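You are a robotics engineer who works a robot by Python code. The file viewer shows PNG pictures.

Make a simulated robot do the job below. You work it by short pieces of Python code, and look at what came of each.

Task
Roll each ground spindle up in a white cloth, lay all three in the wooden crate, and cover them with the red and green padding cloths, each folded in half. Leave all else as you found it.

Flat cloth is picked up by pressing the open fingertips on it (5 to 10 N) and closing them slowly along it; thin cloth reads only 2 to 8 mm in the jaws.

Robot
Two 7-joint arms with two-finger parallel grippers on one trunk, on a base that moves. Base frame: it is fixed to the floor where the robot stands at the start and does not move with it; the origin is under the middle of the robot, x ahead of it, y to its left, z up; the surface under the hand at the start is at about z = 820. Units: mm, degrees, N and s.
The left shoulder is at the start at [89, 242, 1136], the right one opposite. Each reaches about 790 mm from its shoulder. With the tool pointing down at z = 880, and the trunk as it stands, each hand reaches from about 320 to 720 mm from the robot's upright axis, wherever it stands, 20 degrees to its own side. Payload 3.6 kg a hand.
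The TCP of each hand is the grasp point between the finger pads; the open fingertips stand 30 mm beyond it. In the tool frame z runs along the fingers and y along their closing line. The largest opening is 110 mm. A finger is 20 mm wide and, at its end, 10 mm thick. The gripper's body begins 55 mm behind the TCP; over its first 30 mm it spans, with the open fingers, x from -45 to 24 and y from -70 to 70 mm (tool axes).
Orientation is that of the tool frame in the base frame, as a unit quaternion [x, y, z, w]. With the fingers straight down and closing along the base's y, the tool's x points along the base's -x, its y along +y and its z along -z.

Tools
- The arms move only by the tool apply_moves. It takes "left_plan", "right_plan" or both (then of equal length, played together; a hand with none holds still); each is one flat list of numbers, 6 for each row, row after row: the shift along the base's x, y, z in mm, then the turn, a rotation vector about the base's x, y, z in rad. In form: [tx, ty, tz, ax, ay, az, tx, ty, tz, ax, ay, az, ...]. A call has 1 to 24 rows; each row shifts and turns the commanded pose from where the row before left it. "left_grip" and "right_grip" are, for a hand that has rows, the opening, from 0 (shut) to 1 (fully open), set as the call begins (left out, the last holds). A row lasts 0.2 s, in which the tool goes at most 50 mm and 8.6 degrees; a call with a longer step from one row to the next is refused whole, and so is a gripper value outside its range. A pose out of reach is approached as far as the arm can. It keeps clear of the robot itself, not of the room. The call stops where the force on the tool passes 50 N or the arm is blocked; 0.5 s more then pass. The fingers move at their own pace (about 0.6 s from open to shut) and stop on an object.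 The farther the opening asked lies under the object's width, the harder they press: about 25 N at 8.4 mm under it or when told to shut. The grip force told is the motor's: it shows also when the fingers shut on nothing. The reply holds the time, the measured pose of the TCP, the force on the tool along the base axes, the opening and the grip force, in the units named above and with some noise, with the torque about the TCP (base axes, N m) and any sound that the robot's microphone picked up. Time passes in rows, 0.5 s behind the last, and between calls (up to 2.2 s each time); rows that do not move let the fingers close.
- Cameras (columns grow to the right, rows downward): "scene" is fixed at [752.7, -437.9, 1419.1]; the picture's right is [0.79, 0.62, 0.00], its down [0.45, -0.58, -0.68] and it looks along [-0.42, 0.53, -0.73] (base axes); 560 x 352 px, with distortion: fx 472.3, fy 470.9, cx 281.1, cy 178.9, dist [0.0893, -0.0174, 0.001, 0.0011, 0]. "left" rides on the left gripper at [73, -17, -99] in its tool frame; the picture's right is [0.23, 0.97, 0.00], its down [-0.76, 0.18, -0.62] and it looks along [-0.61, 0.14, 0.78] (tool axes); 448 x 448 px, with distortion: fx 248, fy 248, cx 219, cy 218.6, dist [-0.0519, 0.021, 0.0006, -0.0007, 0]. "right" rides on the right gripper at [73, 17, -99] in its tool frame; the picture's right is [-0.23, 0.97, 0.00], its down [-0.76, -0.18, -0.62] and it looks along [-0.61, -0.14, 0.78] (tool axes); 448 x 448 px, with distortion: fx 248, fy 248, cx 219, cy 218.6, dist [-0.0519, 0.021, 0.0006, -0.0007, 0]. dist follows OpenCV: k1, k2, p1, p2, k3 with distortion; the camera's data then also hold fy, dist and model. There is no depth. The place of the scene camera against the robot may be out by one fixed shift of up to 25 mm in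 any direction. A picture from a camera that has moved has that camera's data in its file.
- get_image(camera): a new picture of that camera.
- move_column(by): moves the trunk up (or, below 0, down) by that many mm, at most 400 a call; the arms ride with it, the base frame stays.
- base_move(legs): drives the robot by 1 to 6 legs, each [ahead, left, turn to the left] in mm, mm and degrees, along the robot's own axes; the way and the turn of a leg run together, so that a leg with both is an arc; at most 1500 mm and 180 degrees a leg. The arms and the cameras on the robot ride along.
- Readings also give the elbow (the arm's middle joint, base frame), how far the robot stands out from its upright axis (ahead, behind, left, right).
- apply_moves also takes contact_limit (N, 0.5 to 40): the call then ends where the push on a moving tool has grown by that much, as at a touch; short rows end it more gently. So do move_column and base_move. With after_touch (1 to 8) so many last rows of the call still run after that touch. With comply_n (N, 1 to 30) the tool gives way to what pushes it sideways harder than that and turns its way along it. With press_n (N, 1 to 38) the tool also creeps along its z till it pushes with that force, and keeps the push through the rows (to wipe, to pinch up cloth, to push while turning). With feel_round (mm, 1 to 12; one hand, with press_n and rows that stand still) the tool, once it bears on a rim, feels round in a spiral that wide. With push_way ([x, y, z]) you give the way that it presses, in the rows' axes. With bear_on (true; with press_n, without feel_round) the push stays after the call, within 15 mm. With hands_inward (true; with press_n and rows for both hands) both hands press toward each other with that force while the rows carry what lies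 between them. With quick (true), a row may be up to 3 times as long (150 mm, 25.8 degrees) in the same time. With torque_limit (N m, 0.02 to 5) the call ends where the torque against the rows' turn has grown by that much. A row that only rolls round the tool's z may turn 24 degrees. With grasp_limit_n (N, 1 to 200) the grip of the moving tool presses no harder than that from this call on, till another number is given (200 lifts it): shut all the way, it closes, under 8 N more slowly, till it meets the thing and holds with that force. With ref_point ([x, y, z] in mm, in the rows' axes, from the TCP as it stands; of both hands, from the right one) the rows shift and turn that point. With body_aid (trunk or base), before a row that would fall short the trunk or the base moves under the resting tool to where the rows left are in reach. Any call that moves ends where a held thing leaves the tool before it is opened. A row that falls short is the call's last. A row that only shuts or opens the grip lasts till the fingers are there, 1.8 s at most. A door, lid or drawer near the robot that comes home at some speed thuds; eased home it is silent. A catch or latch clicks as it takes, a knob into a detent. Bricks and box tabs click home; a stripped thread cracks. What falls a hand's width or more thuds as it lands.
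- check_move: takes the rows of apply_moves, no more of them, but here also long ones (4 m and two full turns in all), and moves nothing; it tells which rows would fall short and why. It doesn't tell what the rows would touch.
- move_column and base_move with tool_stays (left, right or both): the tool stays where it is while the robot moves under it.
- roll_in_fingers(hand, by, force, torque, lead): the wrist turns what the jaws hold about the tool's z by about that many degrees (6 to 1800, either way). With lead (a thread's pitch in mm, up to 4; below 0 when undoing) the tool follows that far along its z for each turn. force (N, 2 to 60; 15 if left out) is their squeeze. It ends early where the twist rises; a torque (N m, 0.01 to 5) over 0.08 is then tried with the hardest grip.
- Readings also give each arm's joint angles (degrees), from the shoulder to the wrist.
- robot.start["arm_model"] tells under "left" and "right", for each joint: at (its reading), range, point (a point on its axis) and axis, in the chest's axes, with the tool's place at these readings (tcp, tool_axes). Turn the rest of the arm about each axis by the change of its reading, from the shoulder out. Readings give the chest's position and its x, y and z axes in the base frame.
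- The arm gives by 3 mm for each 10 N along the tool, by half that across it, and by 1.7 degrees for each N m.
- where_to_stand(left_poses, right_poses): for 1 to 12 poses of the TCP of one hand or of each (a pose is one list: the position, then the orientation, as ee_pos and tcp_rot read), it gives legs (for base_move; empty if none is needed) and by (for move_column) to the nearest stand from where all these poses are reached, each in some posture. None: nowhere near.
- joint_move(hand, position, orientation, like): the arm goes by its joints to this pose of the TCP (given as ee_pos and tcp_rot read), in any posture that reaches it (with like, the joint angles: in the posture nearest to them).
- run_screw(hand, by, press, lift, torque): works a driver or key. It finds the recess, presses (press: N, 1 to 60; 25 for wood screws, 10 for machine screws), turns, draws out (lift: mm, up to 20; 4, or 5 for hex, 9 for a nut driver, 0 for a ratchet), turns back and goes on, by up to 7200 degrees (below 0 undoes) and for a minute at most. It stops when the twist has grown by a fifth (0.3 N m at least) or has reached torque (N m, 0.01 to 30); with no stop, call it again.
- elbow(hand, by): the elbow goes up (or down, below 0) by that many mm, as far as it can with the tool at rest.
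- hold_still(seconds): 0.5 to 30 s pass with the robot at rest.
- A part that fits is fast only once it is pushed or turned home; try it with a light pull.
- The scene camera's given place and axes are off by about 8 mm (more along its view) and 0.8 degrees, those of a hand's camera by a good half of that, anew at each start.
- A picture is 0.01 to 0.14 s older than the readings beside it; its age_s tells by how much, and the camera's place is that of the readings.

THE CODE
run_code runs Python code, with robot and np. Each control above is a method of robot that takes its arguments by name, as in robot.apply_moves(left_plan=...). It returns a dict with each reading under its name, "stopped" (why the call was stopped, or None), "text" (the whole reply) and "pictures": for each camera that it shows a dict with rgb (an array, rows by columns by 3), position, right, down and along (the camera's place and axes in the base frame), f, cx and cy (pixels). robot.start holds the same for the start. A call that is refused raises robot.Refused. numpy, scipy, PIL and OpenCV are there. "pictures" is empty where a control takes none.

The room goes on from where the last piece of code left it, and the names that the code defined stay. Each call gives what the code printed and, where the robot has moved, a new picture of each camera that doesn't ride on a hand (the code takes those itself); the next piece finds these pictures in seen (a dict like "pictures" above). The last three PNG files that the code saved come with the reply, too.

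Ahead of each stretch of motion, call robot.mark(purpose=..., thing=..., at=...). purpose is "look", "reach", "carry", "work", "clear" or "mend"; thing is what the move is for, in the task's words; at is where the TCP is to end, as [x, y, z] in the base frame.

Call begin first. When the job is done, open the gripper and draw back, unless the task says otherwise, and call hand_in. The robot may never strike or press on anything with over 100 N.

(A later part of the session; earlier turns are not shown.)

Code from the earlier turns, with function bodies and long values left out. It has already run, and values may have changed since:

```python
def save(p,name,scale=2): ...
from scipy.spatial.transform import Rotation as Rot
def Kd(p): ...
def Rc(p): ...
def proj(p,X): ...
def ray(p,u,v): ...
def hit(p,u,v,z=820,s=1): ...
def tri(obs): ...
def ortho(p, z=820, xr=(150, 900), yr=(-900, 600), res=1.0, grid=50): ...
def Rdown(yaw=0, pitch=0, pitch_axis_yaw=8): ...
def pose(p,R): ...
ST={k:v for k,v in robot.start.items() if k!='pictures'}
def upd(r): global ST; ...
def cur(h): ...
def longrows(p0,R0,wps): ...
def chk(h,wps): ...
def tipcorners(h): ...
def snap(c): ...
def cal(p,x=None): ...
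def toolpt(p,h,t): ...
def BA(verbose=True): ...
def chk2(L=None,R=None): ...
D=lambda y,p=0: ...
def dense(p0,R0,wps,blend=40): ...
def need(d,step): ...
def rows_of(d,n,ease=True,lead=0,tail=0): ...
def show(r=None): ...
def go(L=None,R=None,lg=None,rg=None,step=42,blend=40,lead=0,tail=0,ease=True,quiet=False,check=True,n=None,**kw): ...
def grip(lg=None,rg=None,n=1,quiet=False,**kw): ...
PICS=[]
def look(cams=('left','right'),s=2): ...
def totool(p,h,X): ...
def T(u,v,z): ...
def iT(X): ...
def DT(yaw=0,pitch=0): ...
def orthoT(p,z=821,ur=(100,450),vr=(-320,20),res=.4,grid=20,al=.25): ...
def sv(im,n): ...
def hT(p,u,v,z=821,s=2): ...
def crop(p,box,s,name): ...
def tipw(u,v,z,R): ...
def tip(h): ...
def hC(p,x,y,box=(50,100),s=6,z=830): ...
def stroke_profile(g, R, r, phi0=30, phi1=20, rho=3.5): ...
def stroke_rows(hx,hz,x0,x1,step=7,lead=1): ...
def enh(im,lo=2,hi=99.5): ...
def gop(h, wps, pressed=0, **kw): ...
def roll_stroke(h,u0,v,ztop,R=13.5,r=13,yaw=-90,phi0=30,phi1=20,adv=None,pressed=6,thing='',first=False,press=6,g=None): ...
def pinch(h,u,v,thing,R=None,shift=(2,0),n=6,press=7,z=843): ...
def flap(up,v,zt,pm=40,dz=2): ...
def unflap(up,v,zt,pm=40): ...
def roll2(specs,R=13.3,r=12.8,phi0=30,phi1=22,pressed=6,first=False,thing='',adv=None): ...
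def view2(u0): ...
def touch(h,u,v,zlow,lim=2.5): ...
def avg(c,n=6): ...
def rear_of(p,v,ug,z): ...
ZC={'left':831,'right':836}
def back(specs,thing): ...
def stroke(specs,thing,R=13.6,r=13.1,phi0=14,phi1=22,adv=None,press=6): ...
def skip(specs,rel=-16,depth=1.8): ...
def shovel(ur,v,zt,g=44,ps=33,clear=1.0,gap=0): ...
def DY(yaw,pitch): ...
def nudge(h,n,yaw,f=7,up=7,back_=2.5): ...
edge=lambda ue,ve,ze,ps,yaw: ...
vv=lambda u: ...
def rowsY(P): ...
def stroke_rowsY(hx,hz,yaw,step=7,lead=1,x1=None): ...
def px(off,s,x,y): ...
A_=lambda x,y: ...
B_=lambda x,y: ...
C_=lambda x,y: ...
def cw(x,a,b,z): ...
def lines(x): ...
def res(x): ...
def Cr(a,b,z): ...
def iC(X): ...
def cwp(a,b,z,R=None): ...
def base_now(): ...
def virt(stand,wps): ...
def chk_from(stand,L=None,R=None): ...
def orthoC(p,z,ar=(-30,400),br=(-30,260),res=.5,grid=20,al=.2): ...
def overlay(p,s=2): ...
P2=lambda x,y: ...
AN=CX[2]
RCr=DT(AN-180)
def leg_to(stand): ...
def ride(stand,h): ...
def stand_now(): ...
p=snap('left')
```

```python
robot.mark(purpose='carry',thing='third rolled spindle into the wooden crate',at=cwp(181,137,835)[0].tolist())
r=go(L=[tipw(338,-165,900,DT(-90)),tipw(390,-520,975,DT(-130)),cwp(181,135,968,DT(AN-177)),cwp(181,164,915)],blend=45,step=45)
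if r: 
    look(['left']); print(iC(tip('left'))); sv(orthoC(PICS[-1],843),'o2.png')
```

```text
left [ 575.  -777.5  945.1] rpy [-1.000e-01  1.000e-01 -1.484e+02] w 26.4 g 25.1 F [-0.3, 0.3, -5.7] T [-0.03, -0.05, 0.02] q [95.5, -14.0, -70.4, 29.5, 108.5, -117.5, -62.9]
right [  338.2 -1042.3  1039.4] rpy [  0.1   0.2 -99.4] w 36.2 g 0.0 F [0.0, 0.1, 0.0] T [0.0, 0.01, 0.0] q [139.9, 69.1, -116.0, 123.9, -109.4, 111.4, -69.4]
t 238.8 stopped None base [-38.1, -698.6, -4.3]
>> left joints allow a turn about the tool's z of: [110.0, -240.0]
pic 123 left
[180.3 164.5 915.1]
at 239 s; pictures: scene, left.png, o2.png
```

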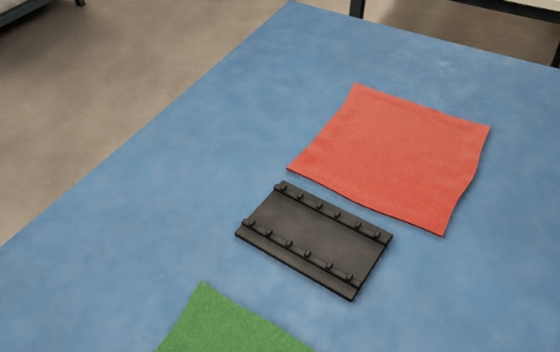

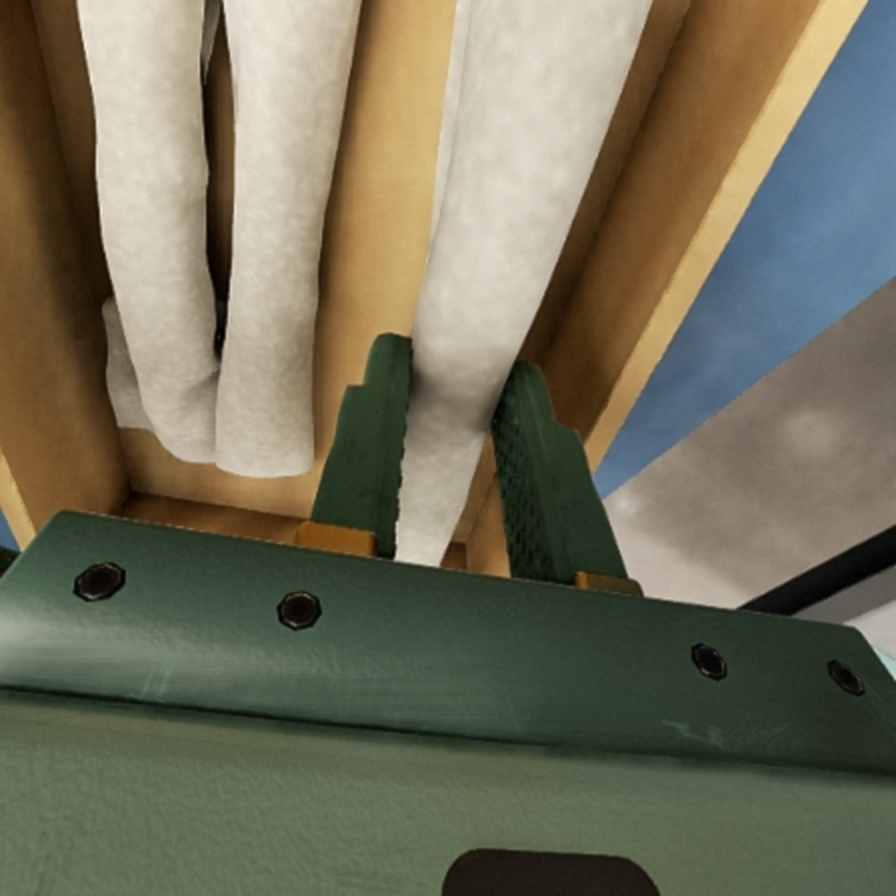

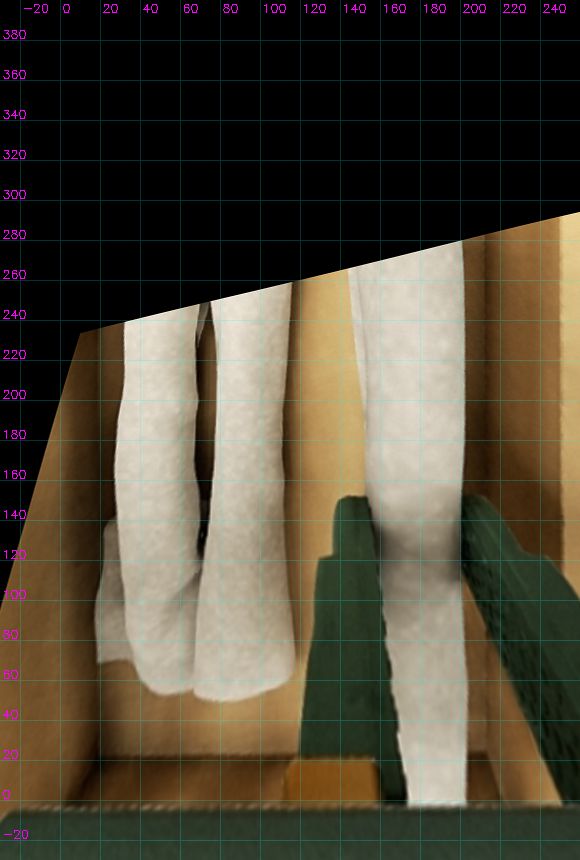

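```python
r=go(L=[cwp(181,163,870),cwp(181,146,849)],blend=12,step=22,quiet=True); print(iC(tip('left')),ST['left_wrist_force'])
r=go(L=[cwp(181,139,840),cwp(181,137.5,835),cwp(181,137.5,826)],blend=3,step=4,ease=False,contact_limit=4.5)
print(iC(tip('left'))); look(['left'])
```

```text
[181.1 145.7 848.4] [-0.4, 0.4, -5.7]
left [ 561.9 -753.9  865.7] rpy [   0.2    0.2 -149. ] w 26.4 g 25.0 F [-0.2, 0.1, -4.1] T [-0.06, -0.05, 0.02] q [85.1, -4.9, -73.0, 45.4, 101.8, -111.1, -60.7]
right [  337.9 -1042.5  1039.3] rpy [  0.1   0.2 -99.4] w 36.2 g 0.1 F [-0.2, 0.3, -0.1] T [-0.03, -0.03, 0.0] q [139.9, 69.1, -116.0, 123.9, -109.4, 111.4, -69.4]
t 242.9 stopped stopped in row 7 (left hand): the force on the tool changed by as much as was asked; the commanded pose now lies on the row's line, as far along as the tool got base [-38.1, -698.7, -4.4]
>> left joints allow a turn about the tool's z of: [110.0, -240.0]
>> stopped in row 7 (left hand): the force on the tool changed by as much as was asked; the commanded pose now lies on the row's line, as far along as the tool got
[181.3 137.6 835.7]
pic 124 left
at 243 s; pictures: scene, left.png
```

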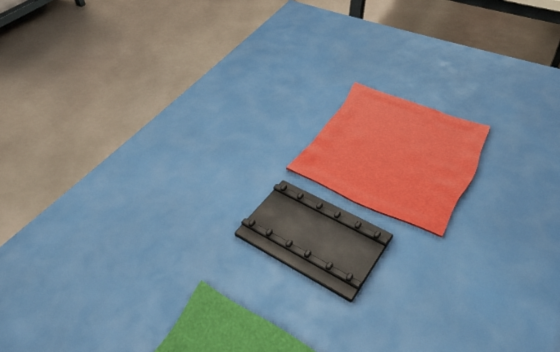

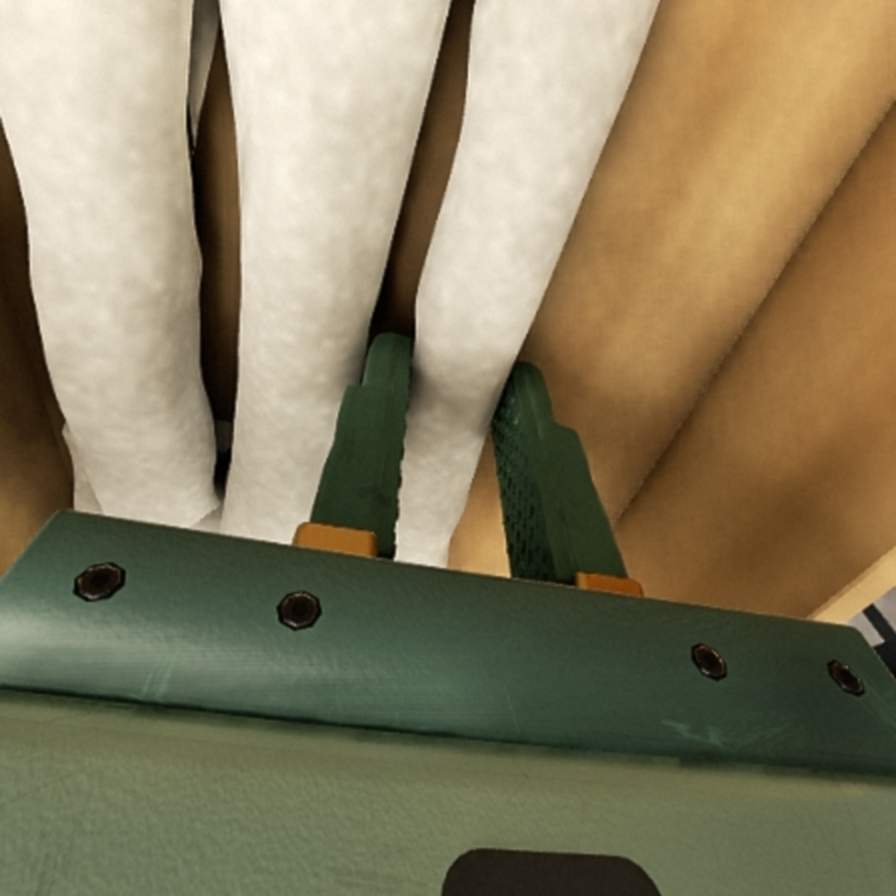

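```python
robot.mark(purpose='clear',thing='third rolled spindle in the crate',at=cwp(235,95,985)[0].tolist())
r=upd(robot.apply_moves(left_plan=[0,0,-1.2,0,0,0],left_grip=34/110)); print(ST['left_gripper_width'],ST['left_wrist_force'])
t=iC(tip('left'))
r=go(L=[cwp(t[0],t[1],895),cwp(235,95,985)],blend=20,step=35,quiet=True)
look(['left']); sv(orthoC(PICS[-1],843),'o.png')
ps=avg('scene'); sv(orthoT(ps,z=824,ur=(380,720),vr=(-60,310),res=.45),'o2.png')
```

```text
33.6 [-0.8, 0.3, 0.1]
pic 125 left
at 245 s; pictures: scene, left.png, o.png, o2.png
```

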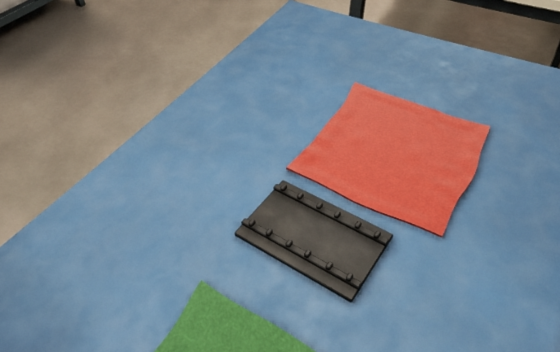

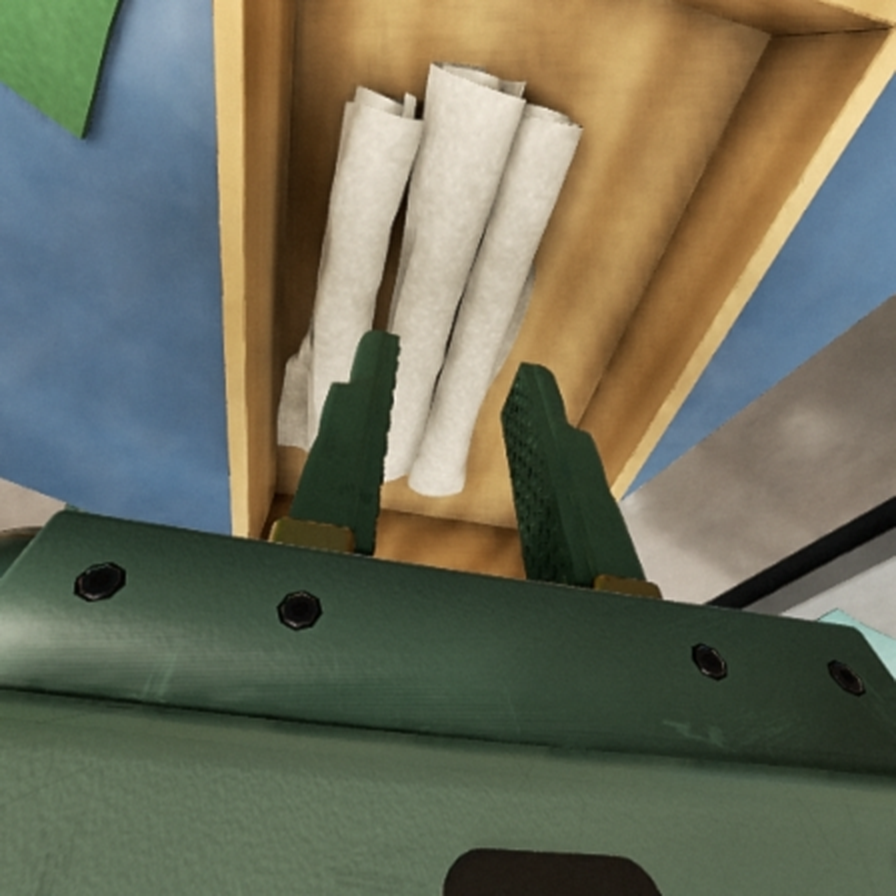

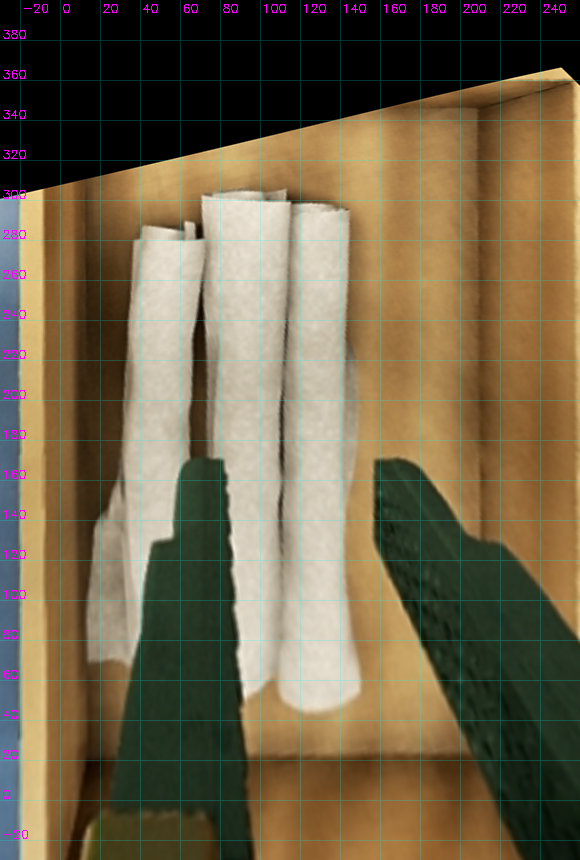

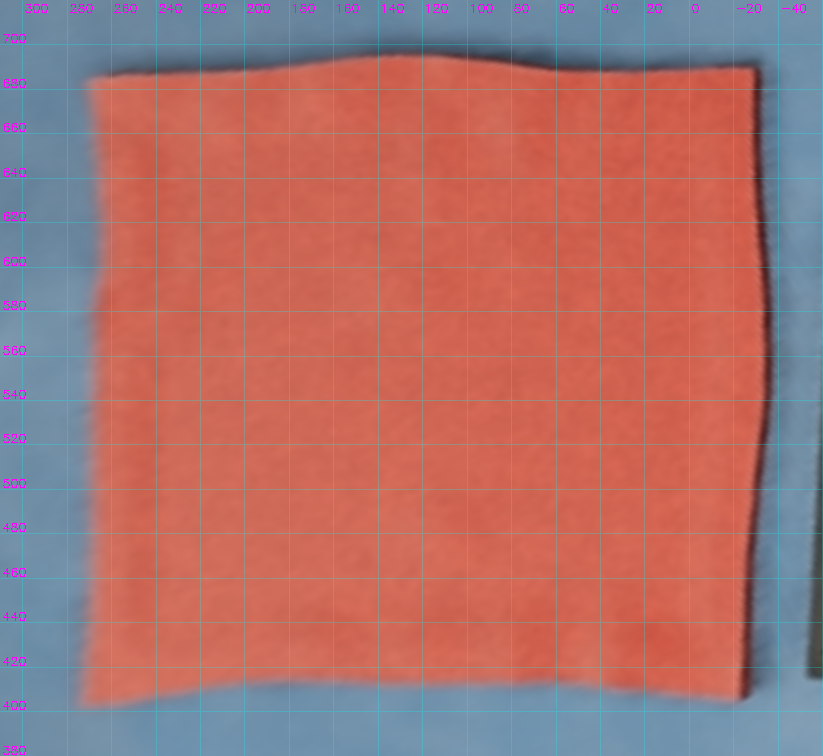

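```python
save(robot.start['pictures']['scene'],'s0.png',2)
def tilt(deg): # lean the hand toward the crate's +b side
    ax=T(np.cos(np.radians(AN)),np.sin(np.radians(AN)),0)
    return Rot.from_rotvec(ax*np.radians(deg))*RCr
print(iT(tilt(20).apply([0,0,1])))
HS=108
def pair(b,z,tl=0,hs=HS,a=178): return cwp(a+hs,b,z,tilt(tl)),cwp(a-hs,b,z,tilt(tl))
path=[pair(-30,1040),pair(40,980),pair(110,910,10),pair(146,862,18),pair(165,880,18),pair(150,980,5)]
for st in [(-30,-620,-25),(-30,-680,-25),(-60,-650,-30),(-60,-700,-20),(-90,-640,-30),(-90,-700,-25),(-30,-720,-15),(-60,-580,-35),(-120,-685,-25)]:
    t=chk_from(st,[p[0] for p in path],[p[1] for p in path]); print(st,t[:420].replace('\n',' | '))
```

```text
[-0.13913863  0.31243915 -0.93969262]
(-30, -620, -25) left hand would fall short: row 5 (row 5: the arm is stretched; short by 22.0 mm and 0.0 degrees; another posture of the arm reaches the last pose; with body_aid the robot looks for a place from which the rows are in reach)
(-30, -680, -25) every row is in reach
(-60, -650, -30) every row is in reach
(-60, -700, -20) left hand would fall short: row 5 (row 5: the arm is stretched; short by 14.0 mm and 0.0 degrees; another posture of the arm reaches the last pose; with body_aid the robot looks for a place from which the rows are in reach)
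(-90, -640, -30) left hand would fall short: row 4, 5, 6 (row 4: the arm is stretched; short by 9.0 mm and 1.0 degrees; another posture of the arm reaches the last pose; with body_aid the robot looks for a place from which the rows are in reach)
(-90, -700, -25) left hand would fall short: row 5 (row 5: the arm is stretched; short by 17.0 mm and 0.0 degrees; another posture of the arm reaches the last pose; with body_aid the robot looks for a place from which the rows are in reach)
(-30, -720, -15) every row is in reach
(-60, -580, -35) left hand would fall short: row 4, 5 (row 4: the arm is stretched; short by 3.0 mm and 0.0 degrees; another posture of the arm reaches the last pose; with body_aid the robot looks for a place from which the rows are in reach)
(-120, -685, -25) left hand would fall short: row 4, 5, 6 (row 4: the arm is stretched; short by 32.0 mm and 4.0 degrees; another posture of the arm reaches the last pose; with body_aid the robot looks for a place from which the rows are in reach)
at 245 s; pictures: scene, s0.png
```

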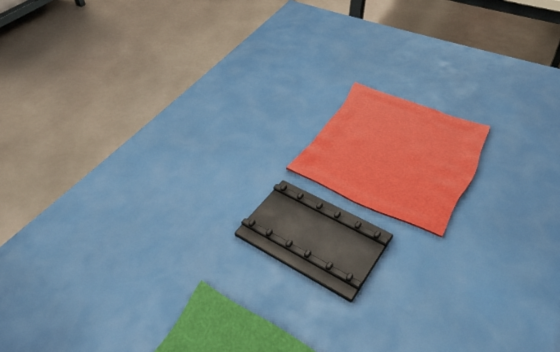

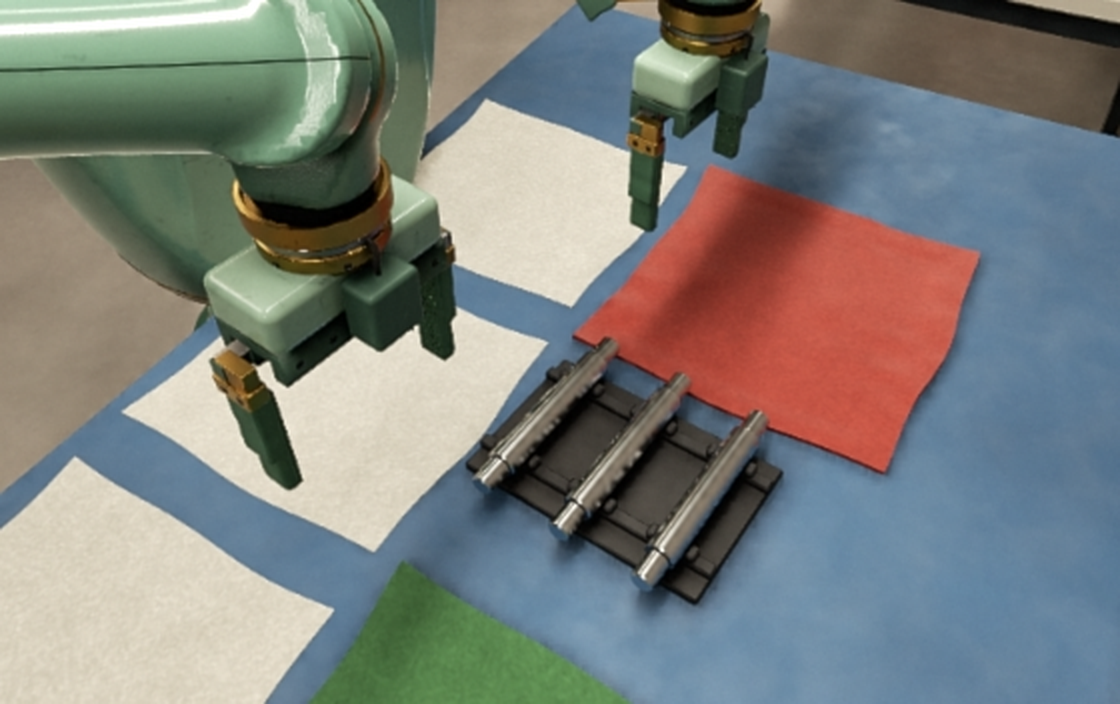

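```python
S2=(-30,10,4)
Lp=[tipw(550,228,900,DT(-90)),tipw(550,228,820,DT(-90)),tipw(520,228,1040,DT(-90))]; Rp=[tipw(550,12,900,DT(-90)),tipw(550,12,824,DT(-90)),tipw(520,12,1040,DT(-90))]
print(chk_from(S2,Lp,Rp)); print(leg_to(S2),iT(ride(S2,'left')[0]),iT(ride(S2,'right')[0]))
robot.mark(purpose='reach',thing='red padding cloth',at=ride(S2,'left')[0].tolist())
r=upd(robot.base_move(legs=[leg_to(S2)])); show(r); print(stand_now(),tip('left'),tip('right'))
look(['left','right'])
```

```text
every row is in reach
[49.02480618265321, 705.377158059644, 15.6] [ 586.28797021  110.10308573 1014.5       ] [ 392.07620688 -275.1002904  1039.4       ]
left [ 576.   191.5 1015.3] rpy [ 2.00e-01  1.00e-01 -1.34e+02] w 33.6 g 0.1 F [-0.4, 0.1, -0.3] T [-0.01, -0.05, 0.0] q [99.0, 3.6, -68.1, 50.5, 123.1, -132.9, -51.0]
right [ 425.9 -213.1 1039.3] rpy [  0.    0.3 -84.6] w 36.2 g 0.1 F [0.2, 0.3, 0.3] T [-0.02, 0.03, 0.0] q [139.9, 69.1, -116.0, 123.9, -109.4, 111.4, -69.4]
t 249.6 stopped None base [-29.4, 24.2, 10.2]
[-26.1  27.7   3. ] [595.5 117.8 985.3] [ 395.8 -264.6 1009.3]
pic 126 left
pic 127 right
at 250 s; pictures: scene, left.png, right.png
```

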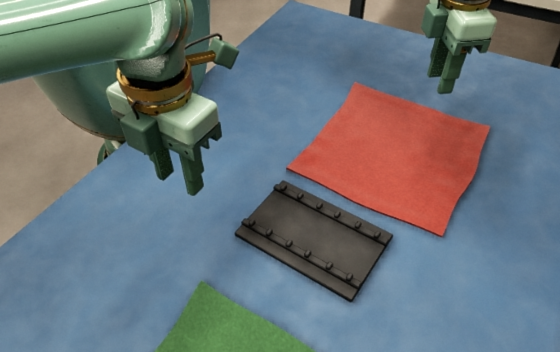

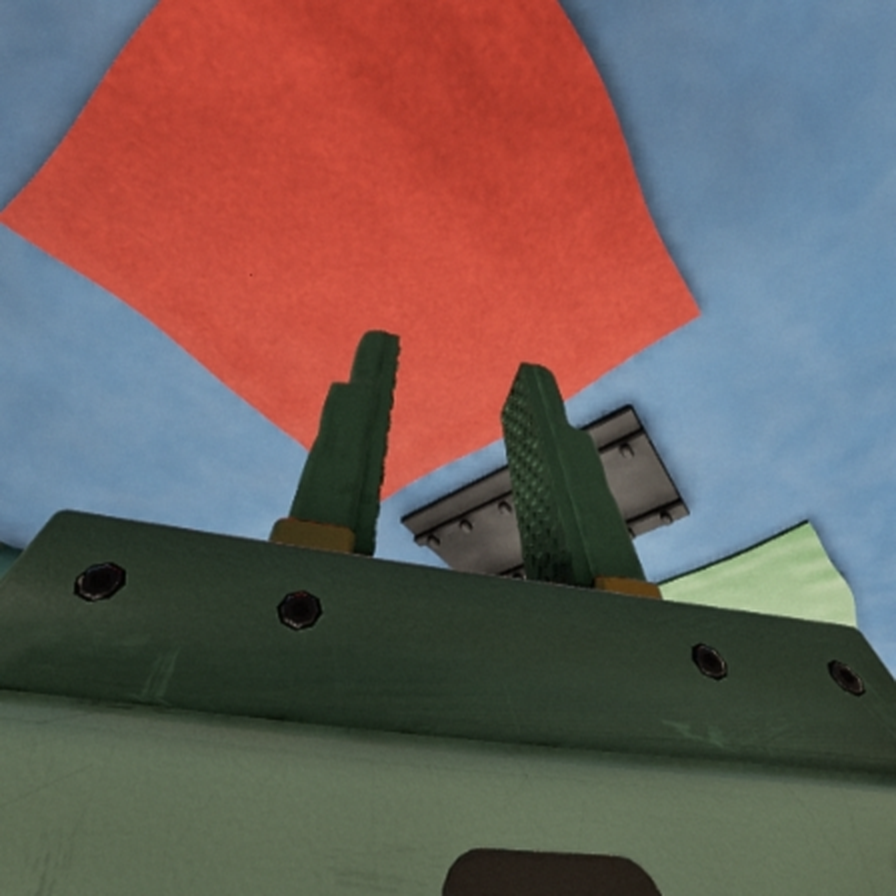

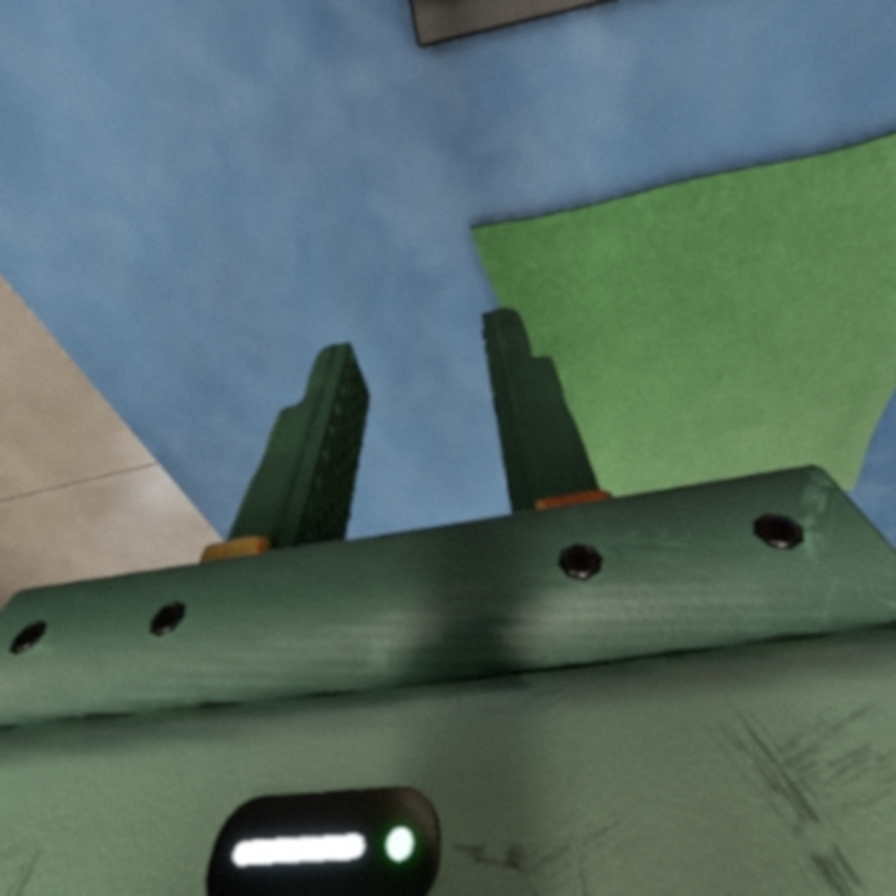

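```python
sv(orthoT(PICS[126],z=822,ur=(380,720),vr=(-60,310),res=.45),'o2.png')
print(hT(PICS[126],0,215,822),hT(PICS[126],700,313,822))
sv(orthoT(PICS[114],z=822,ur=(380,740),vr=(-620,-260),res=.5),'o.png')
sv(orthoT(PICS[127],z=826,ur=(380,740),vr=(-620,-260),res=.5),'o3.png')
```

```text
[402.3 274.9 822. ] [687.1 -22.5 822. ]
at 250 s; pictures: o2.png, o.png, o3.png
```

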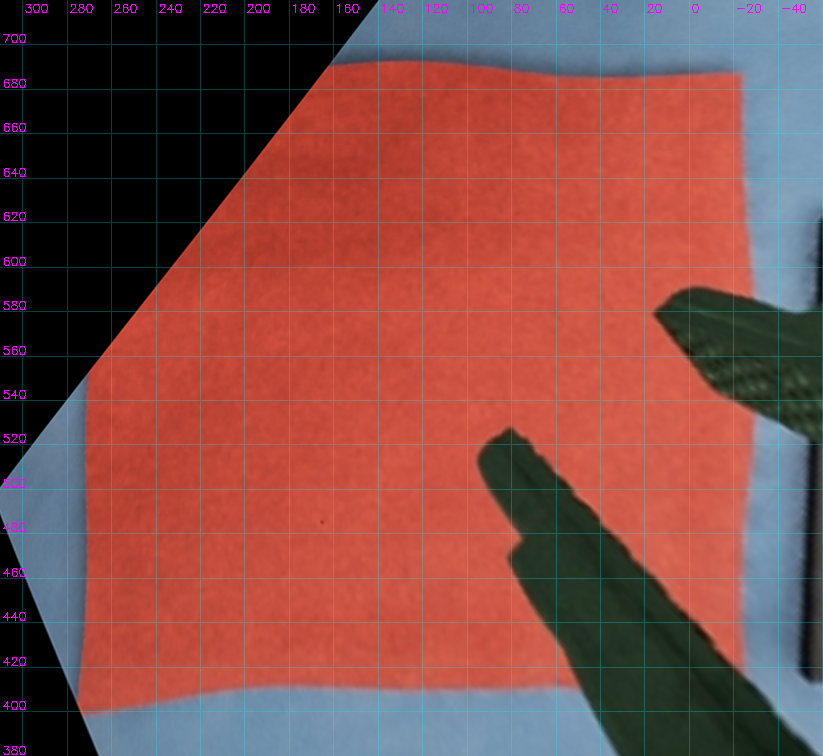

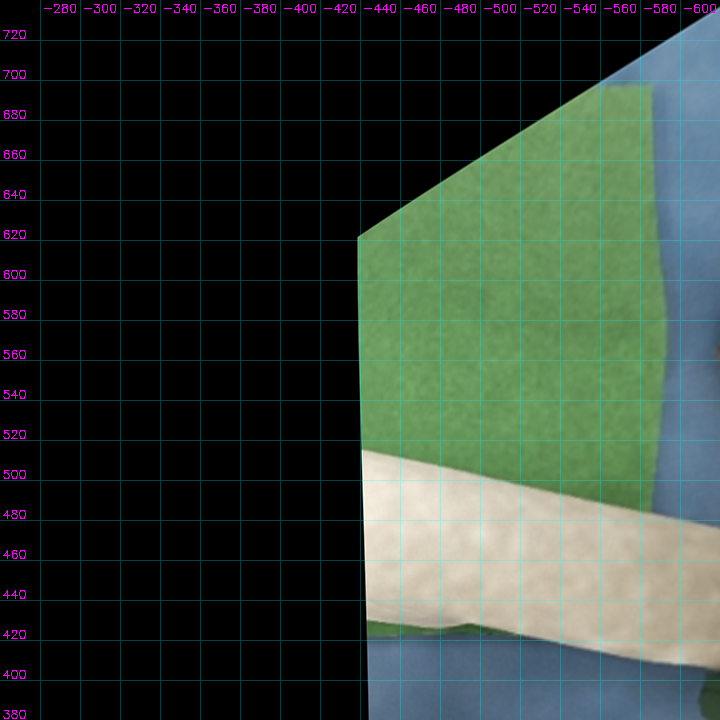

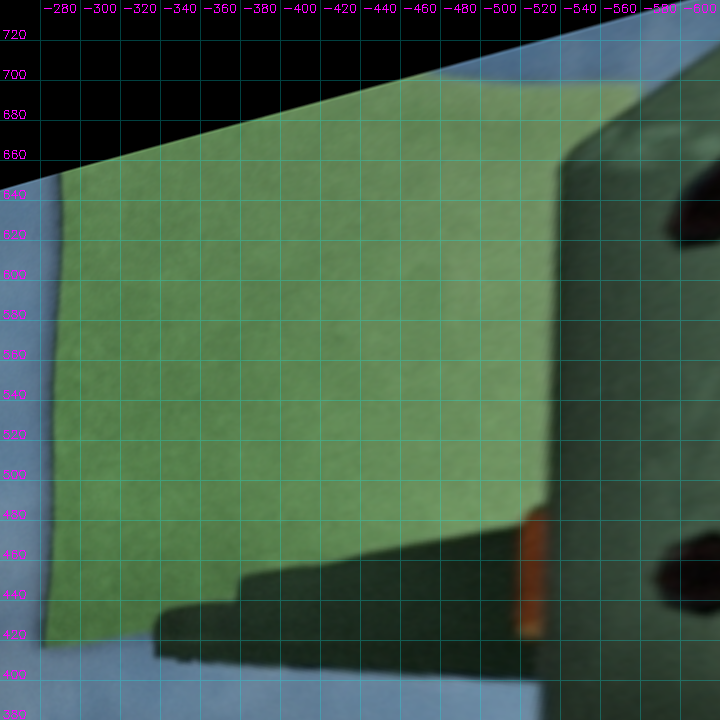

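```python
R0=DT(-90)
robot.mark(purpose='reach',thing='red padding cloth, at its centre line',at=tipw(546,229,822,R0)[0].tolist())
r=go(L=[tipw(548,226,900,DT(-94)),tipw(546,229,829,R0)],R=[tipw(545,5,905,R0),tipw(547.5,13,833,R0)],lg=44/110,rg=44/110,blend=40)
look(['left','right','scene']); print(tip('left'),tip('right'))
```

```text
left [513.4 295.5 858.7] rpy [ -0.1  -0.1 -83.1] w 43.6 g 0.1 F [-0.4, 0.0, 0.2] T [0.01, -0.05, 0.01] q [82.4, 28.5, -76.2, 78.0, 109.3, -110.9, -9.9]
right [542.1  81.4 863.1] rpy [  0.1  -0.2 -82.7] w 44.2 g 0.1 F [-0.7, 0.2, 0.4] T [-0.01, -0.1, 0.0] q [102.4, 9.3, -109.2, 69.7, -107.4, 86.5, -53.3]
t 252.7 stopped None base [-29.3, 23.9, 10.2]
>> left joints allow a turn about the tool's z of: [170.0, -190.0]
>> right joints allow a turn about the tool's z of: [250.0, -120.0]
pic 128 left
pic 129 right
pic 130 scene
[546.3 228.8 828.7] [548.1  12.7 833.1]
at 253 s; pictures: scene, left.png, right.png, scene.png
```

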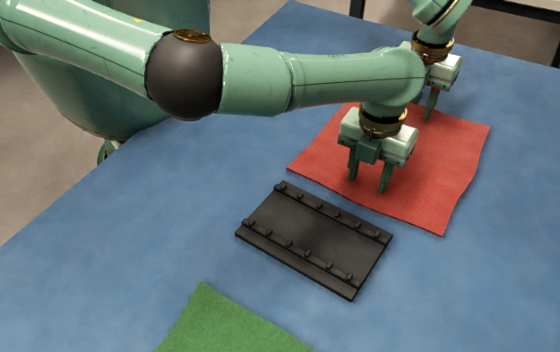

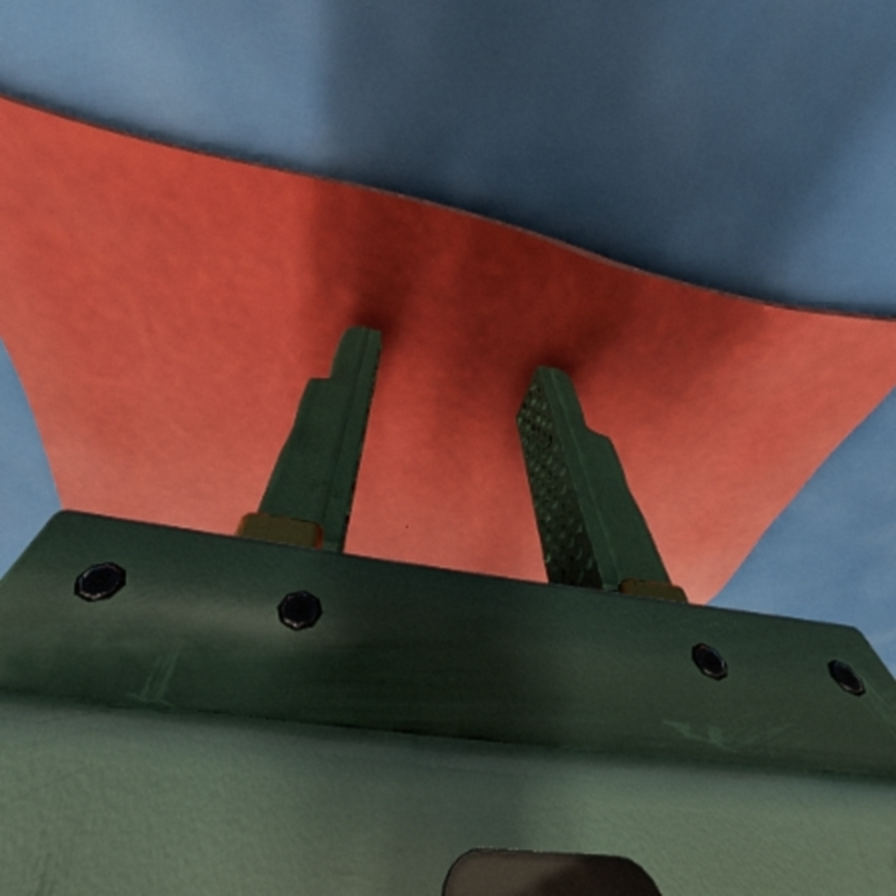

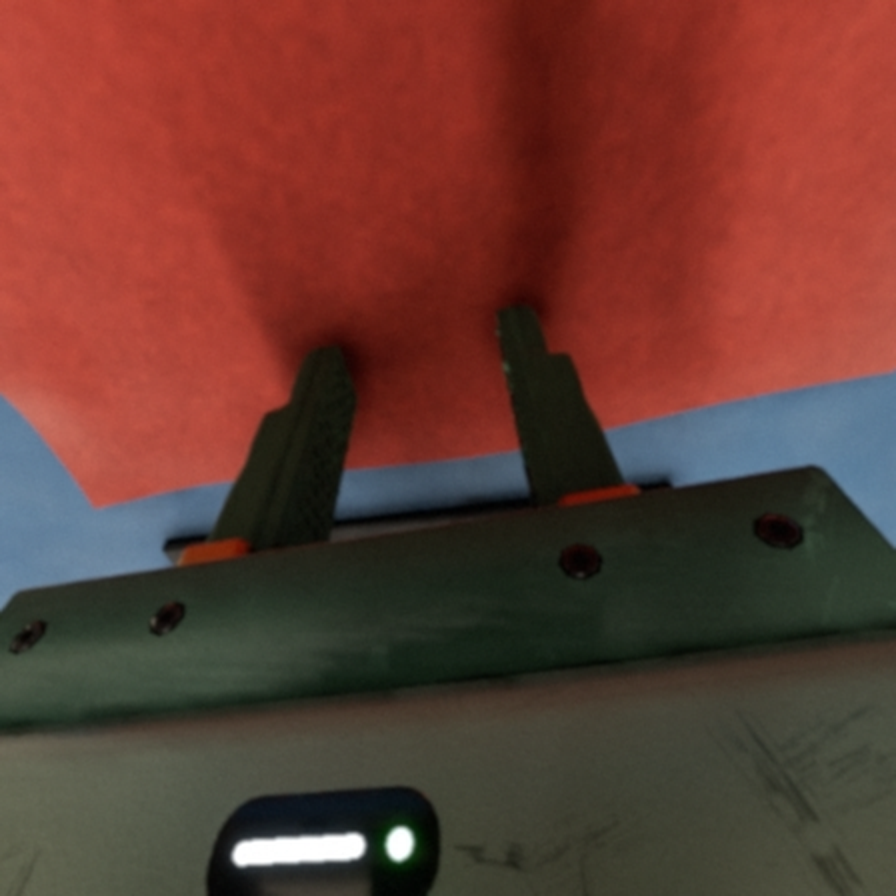

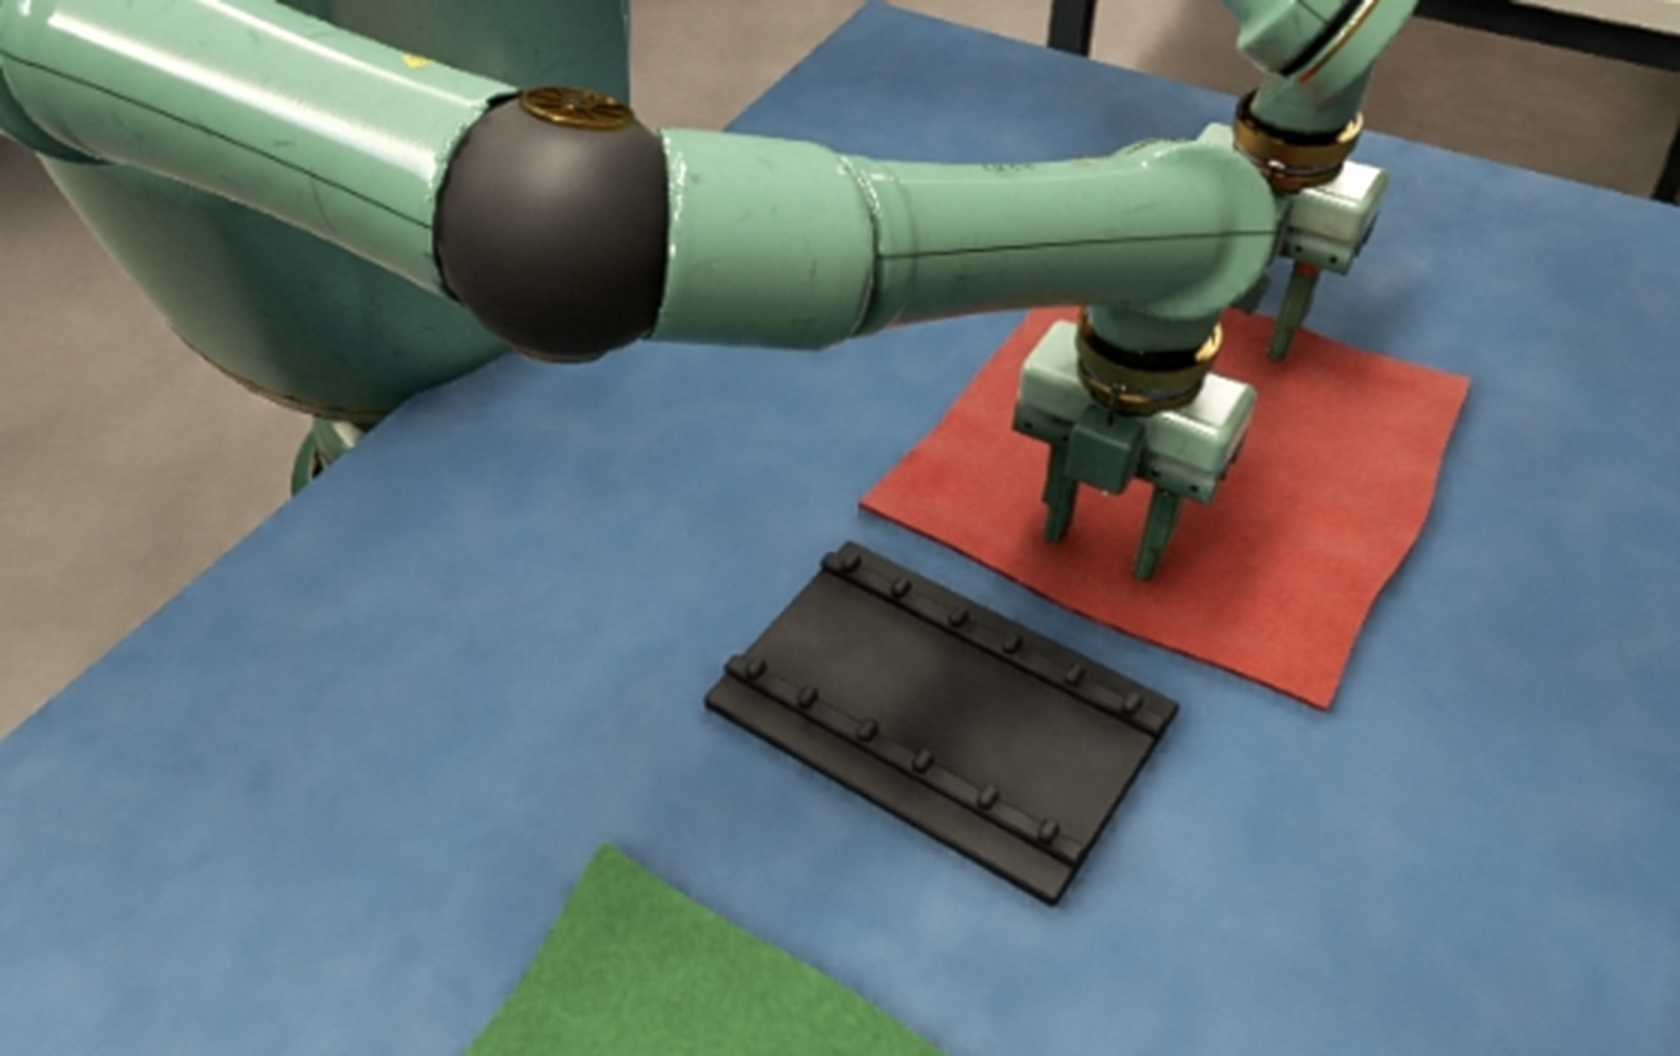

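```python
print(hT(PICS[129],97,505,826),hT(PICS[129],0,395,826), hT(PICS[128],0,338,822),hT(PICS[128],896,385,822),hT(PICS[128],712,600,822))
robot.mark(purpose='work',thing='pinch up the fold of the red padding cloth',at=tipw(546,229,821,R0)[0].tolist())
r=upd(robot.apply_moves(left_plan=[0.]*18,right_plan=[0.]*18,press_n=7)); show(r); print(tip('left'),tip('right'))
```

```text
[409.1 -23.6 826. ] [410.4  27.9 826. ] [412.1 208.3 822. ] [683.8 255.2 822. ] [693.5 135.7 822. ]
left [512.5 296.  851.6] rpy [ -0.1  -0.1 -83.1] w 43.6 g 0.0 F [-0.2, 0.1, 0.3] T [-0.01, -0.03, 0.0] q [81.6, 28.4, -76.2, 77.7, 108.2, -110.1, -10.6]
right [542.5  81.3 858.1] rpy [  0.2  -0.2 -82.7] w 44.2 g 0.0 F [-1.9, -0.5, 5.0] T [0.0, -0.04, 0.01] q [101.7, 9.1, -109.4, 69.0, -107.5, 86.0, -53.4]
t 253.8 stopped None base [-29.3, 23.9, 10.2]
>> left joints allow a turn about the tool's z of: [160.0, -190.0]
>> right joints allow a turn about the tool's z of: [240.0, -120.0]
[545.5 229.4 821.6] [548.5  12.6 828.1]
at 254 s; pictures: scene
```

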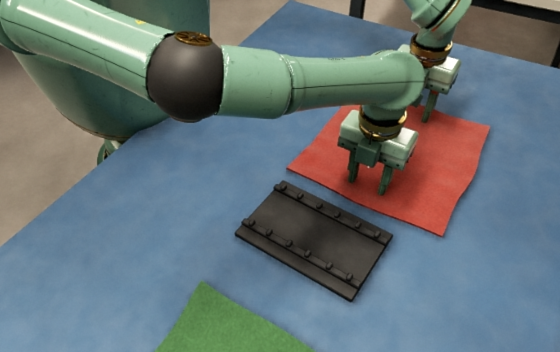

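```python
r=upd(robot.apply_moves(left_plan=[0.]*12,right_plan=[0.]*12,press_n=7)); print(tip('left'),tip('right'),ST['left_wrist_force'],ST['right_wrist_force'])
if min(ST['left_wrist_force'][2],ST['right_wrist_force'][2])>4:
    r=upd(robot.apply_moves(left_plan=[0.]*48,right_plan=[0.]*48,left_grip=0,right_grip=0,press_n=7,grasp_limit_n=7)); show(r); print(tip('left'),tip('right'))
    look(['left','right','scene'])
```

```text
[545.6 229.6 820. ] [548.4  12.6 827.8] [-2.1, 0.4, 7.2] [-1.6, -0.7, 7.5]
left [513.  295.8 850.1] rpy [  0.1  -0.2 -82.9] w 5.4 g 8.2 F [0.0, -1.1, 6.6] T [0.0, -0.09, 0.02] q [81.3, 28.3, -76.1, 77.5, 107.7, -109.6, -10.8]
right [542.3  81.4 857.8] rpy [  0.5   0.1 -82.6] w 5.6 g 7.4 F [0.7, 1.2, 7.0] T [0.0, -0.03, 0.0] q [101.6, 9.3, -109.3, 69.4, -107.7, 85.5, -53.0]
t 259.2 stopped None base [-29.3, 23.9, 10.2]
>> left joints allow a turn about the tool's z of: [160.0, -190.0]
>> right joints allow a turn about the tool's z of: [240.0, -120.0]
[546.1 229.  820.1] [548.5  12.9 827.8]
pic 131 left
pic 132 right
pic 133 scene
at 259 s; pictures: scene, left.png, right.png, scene.png
```

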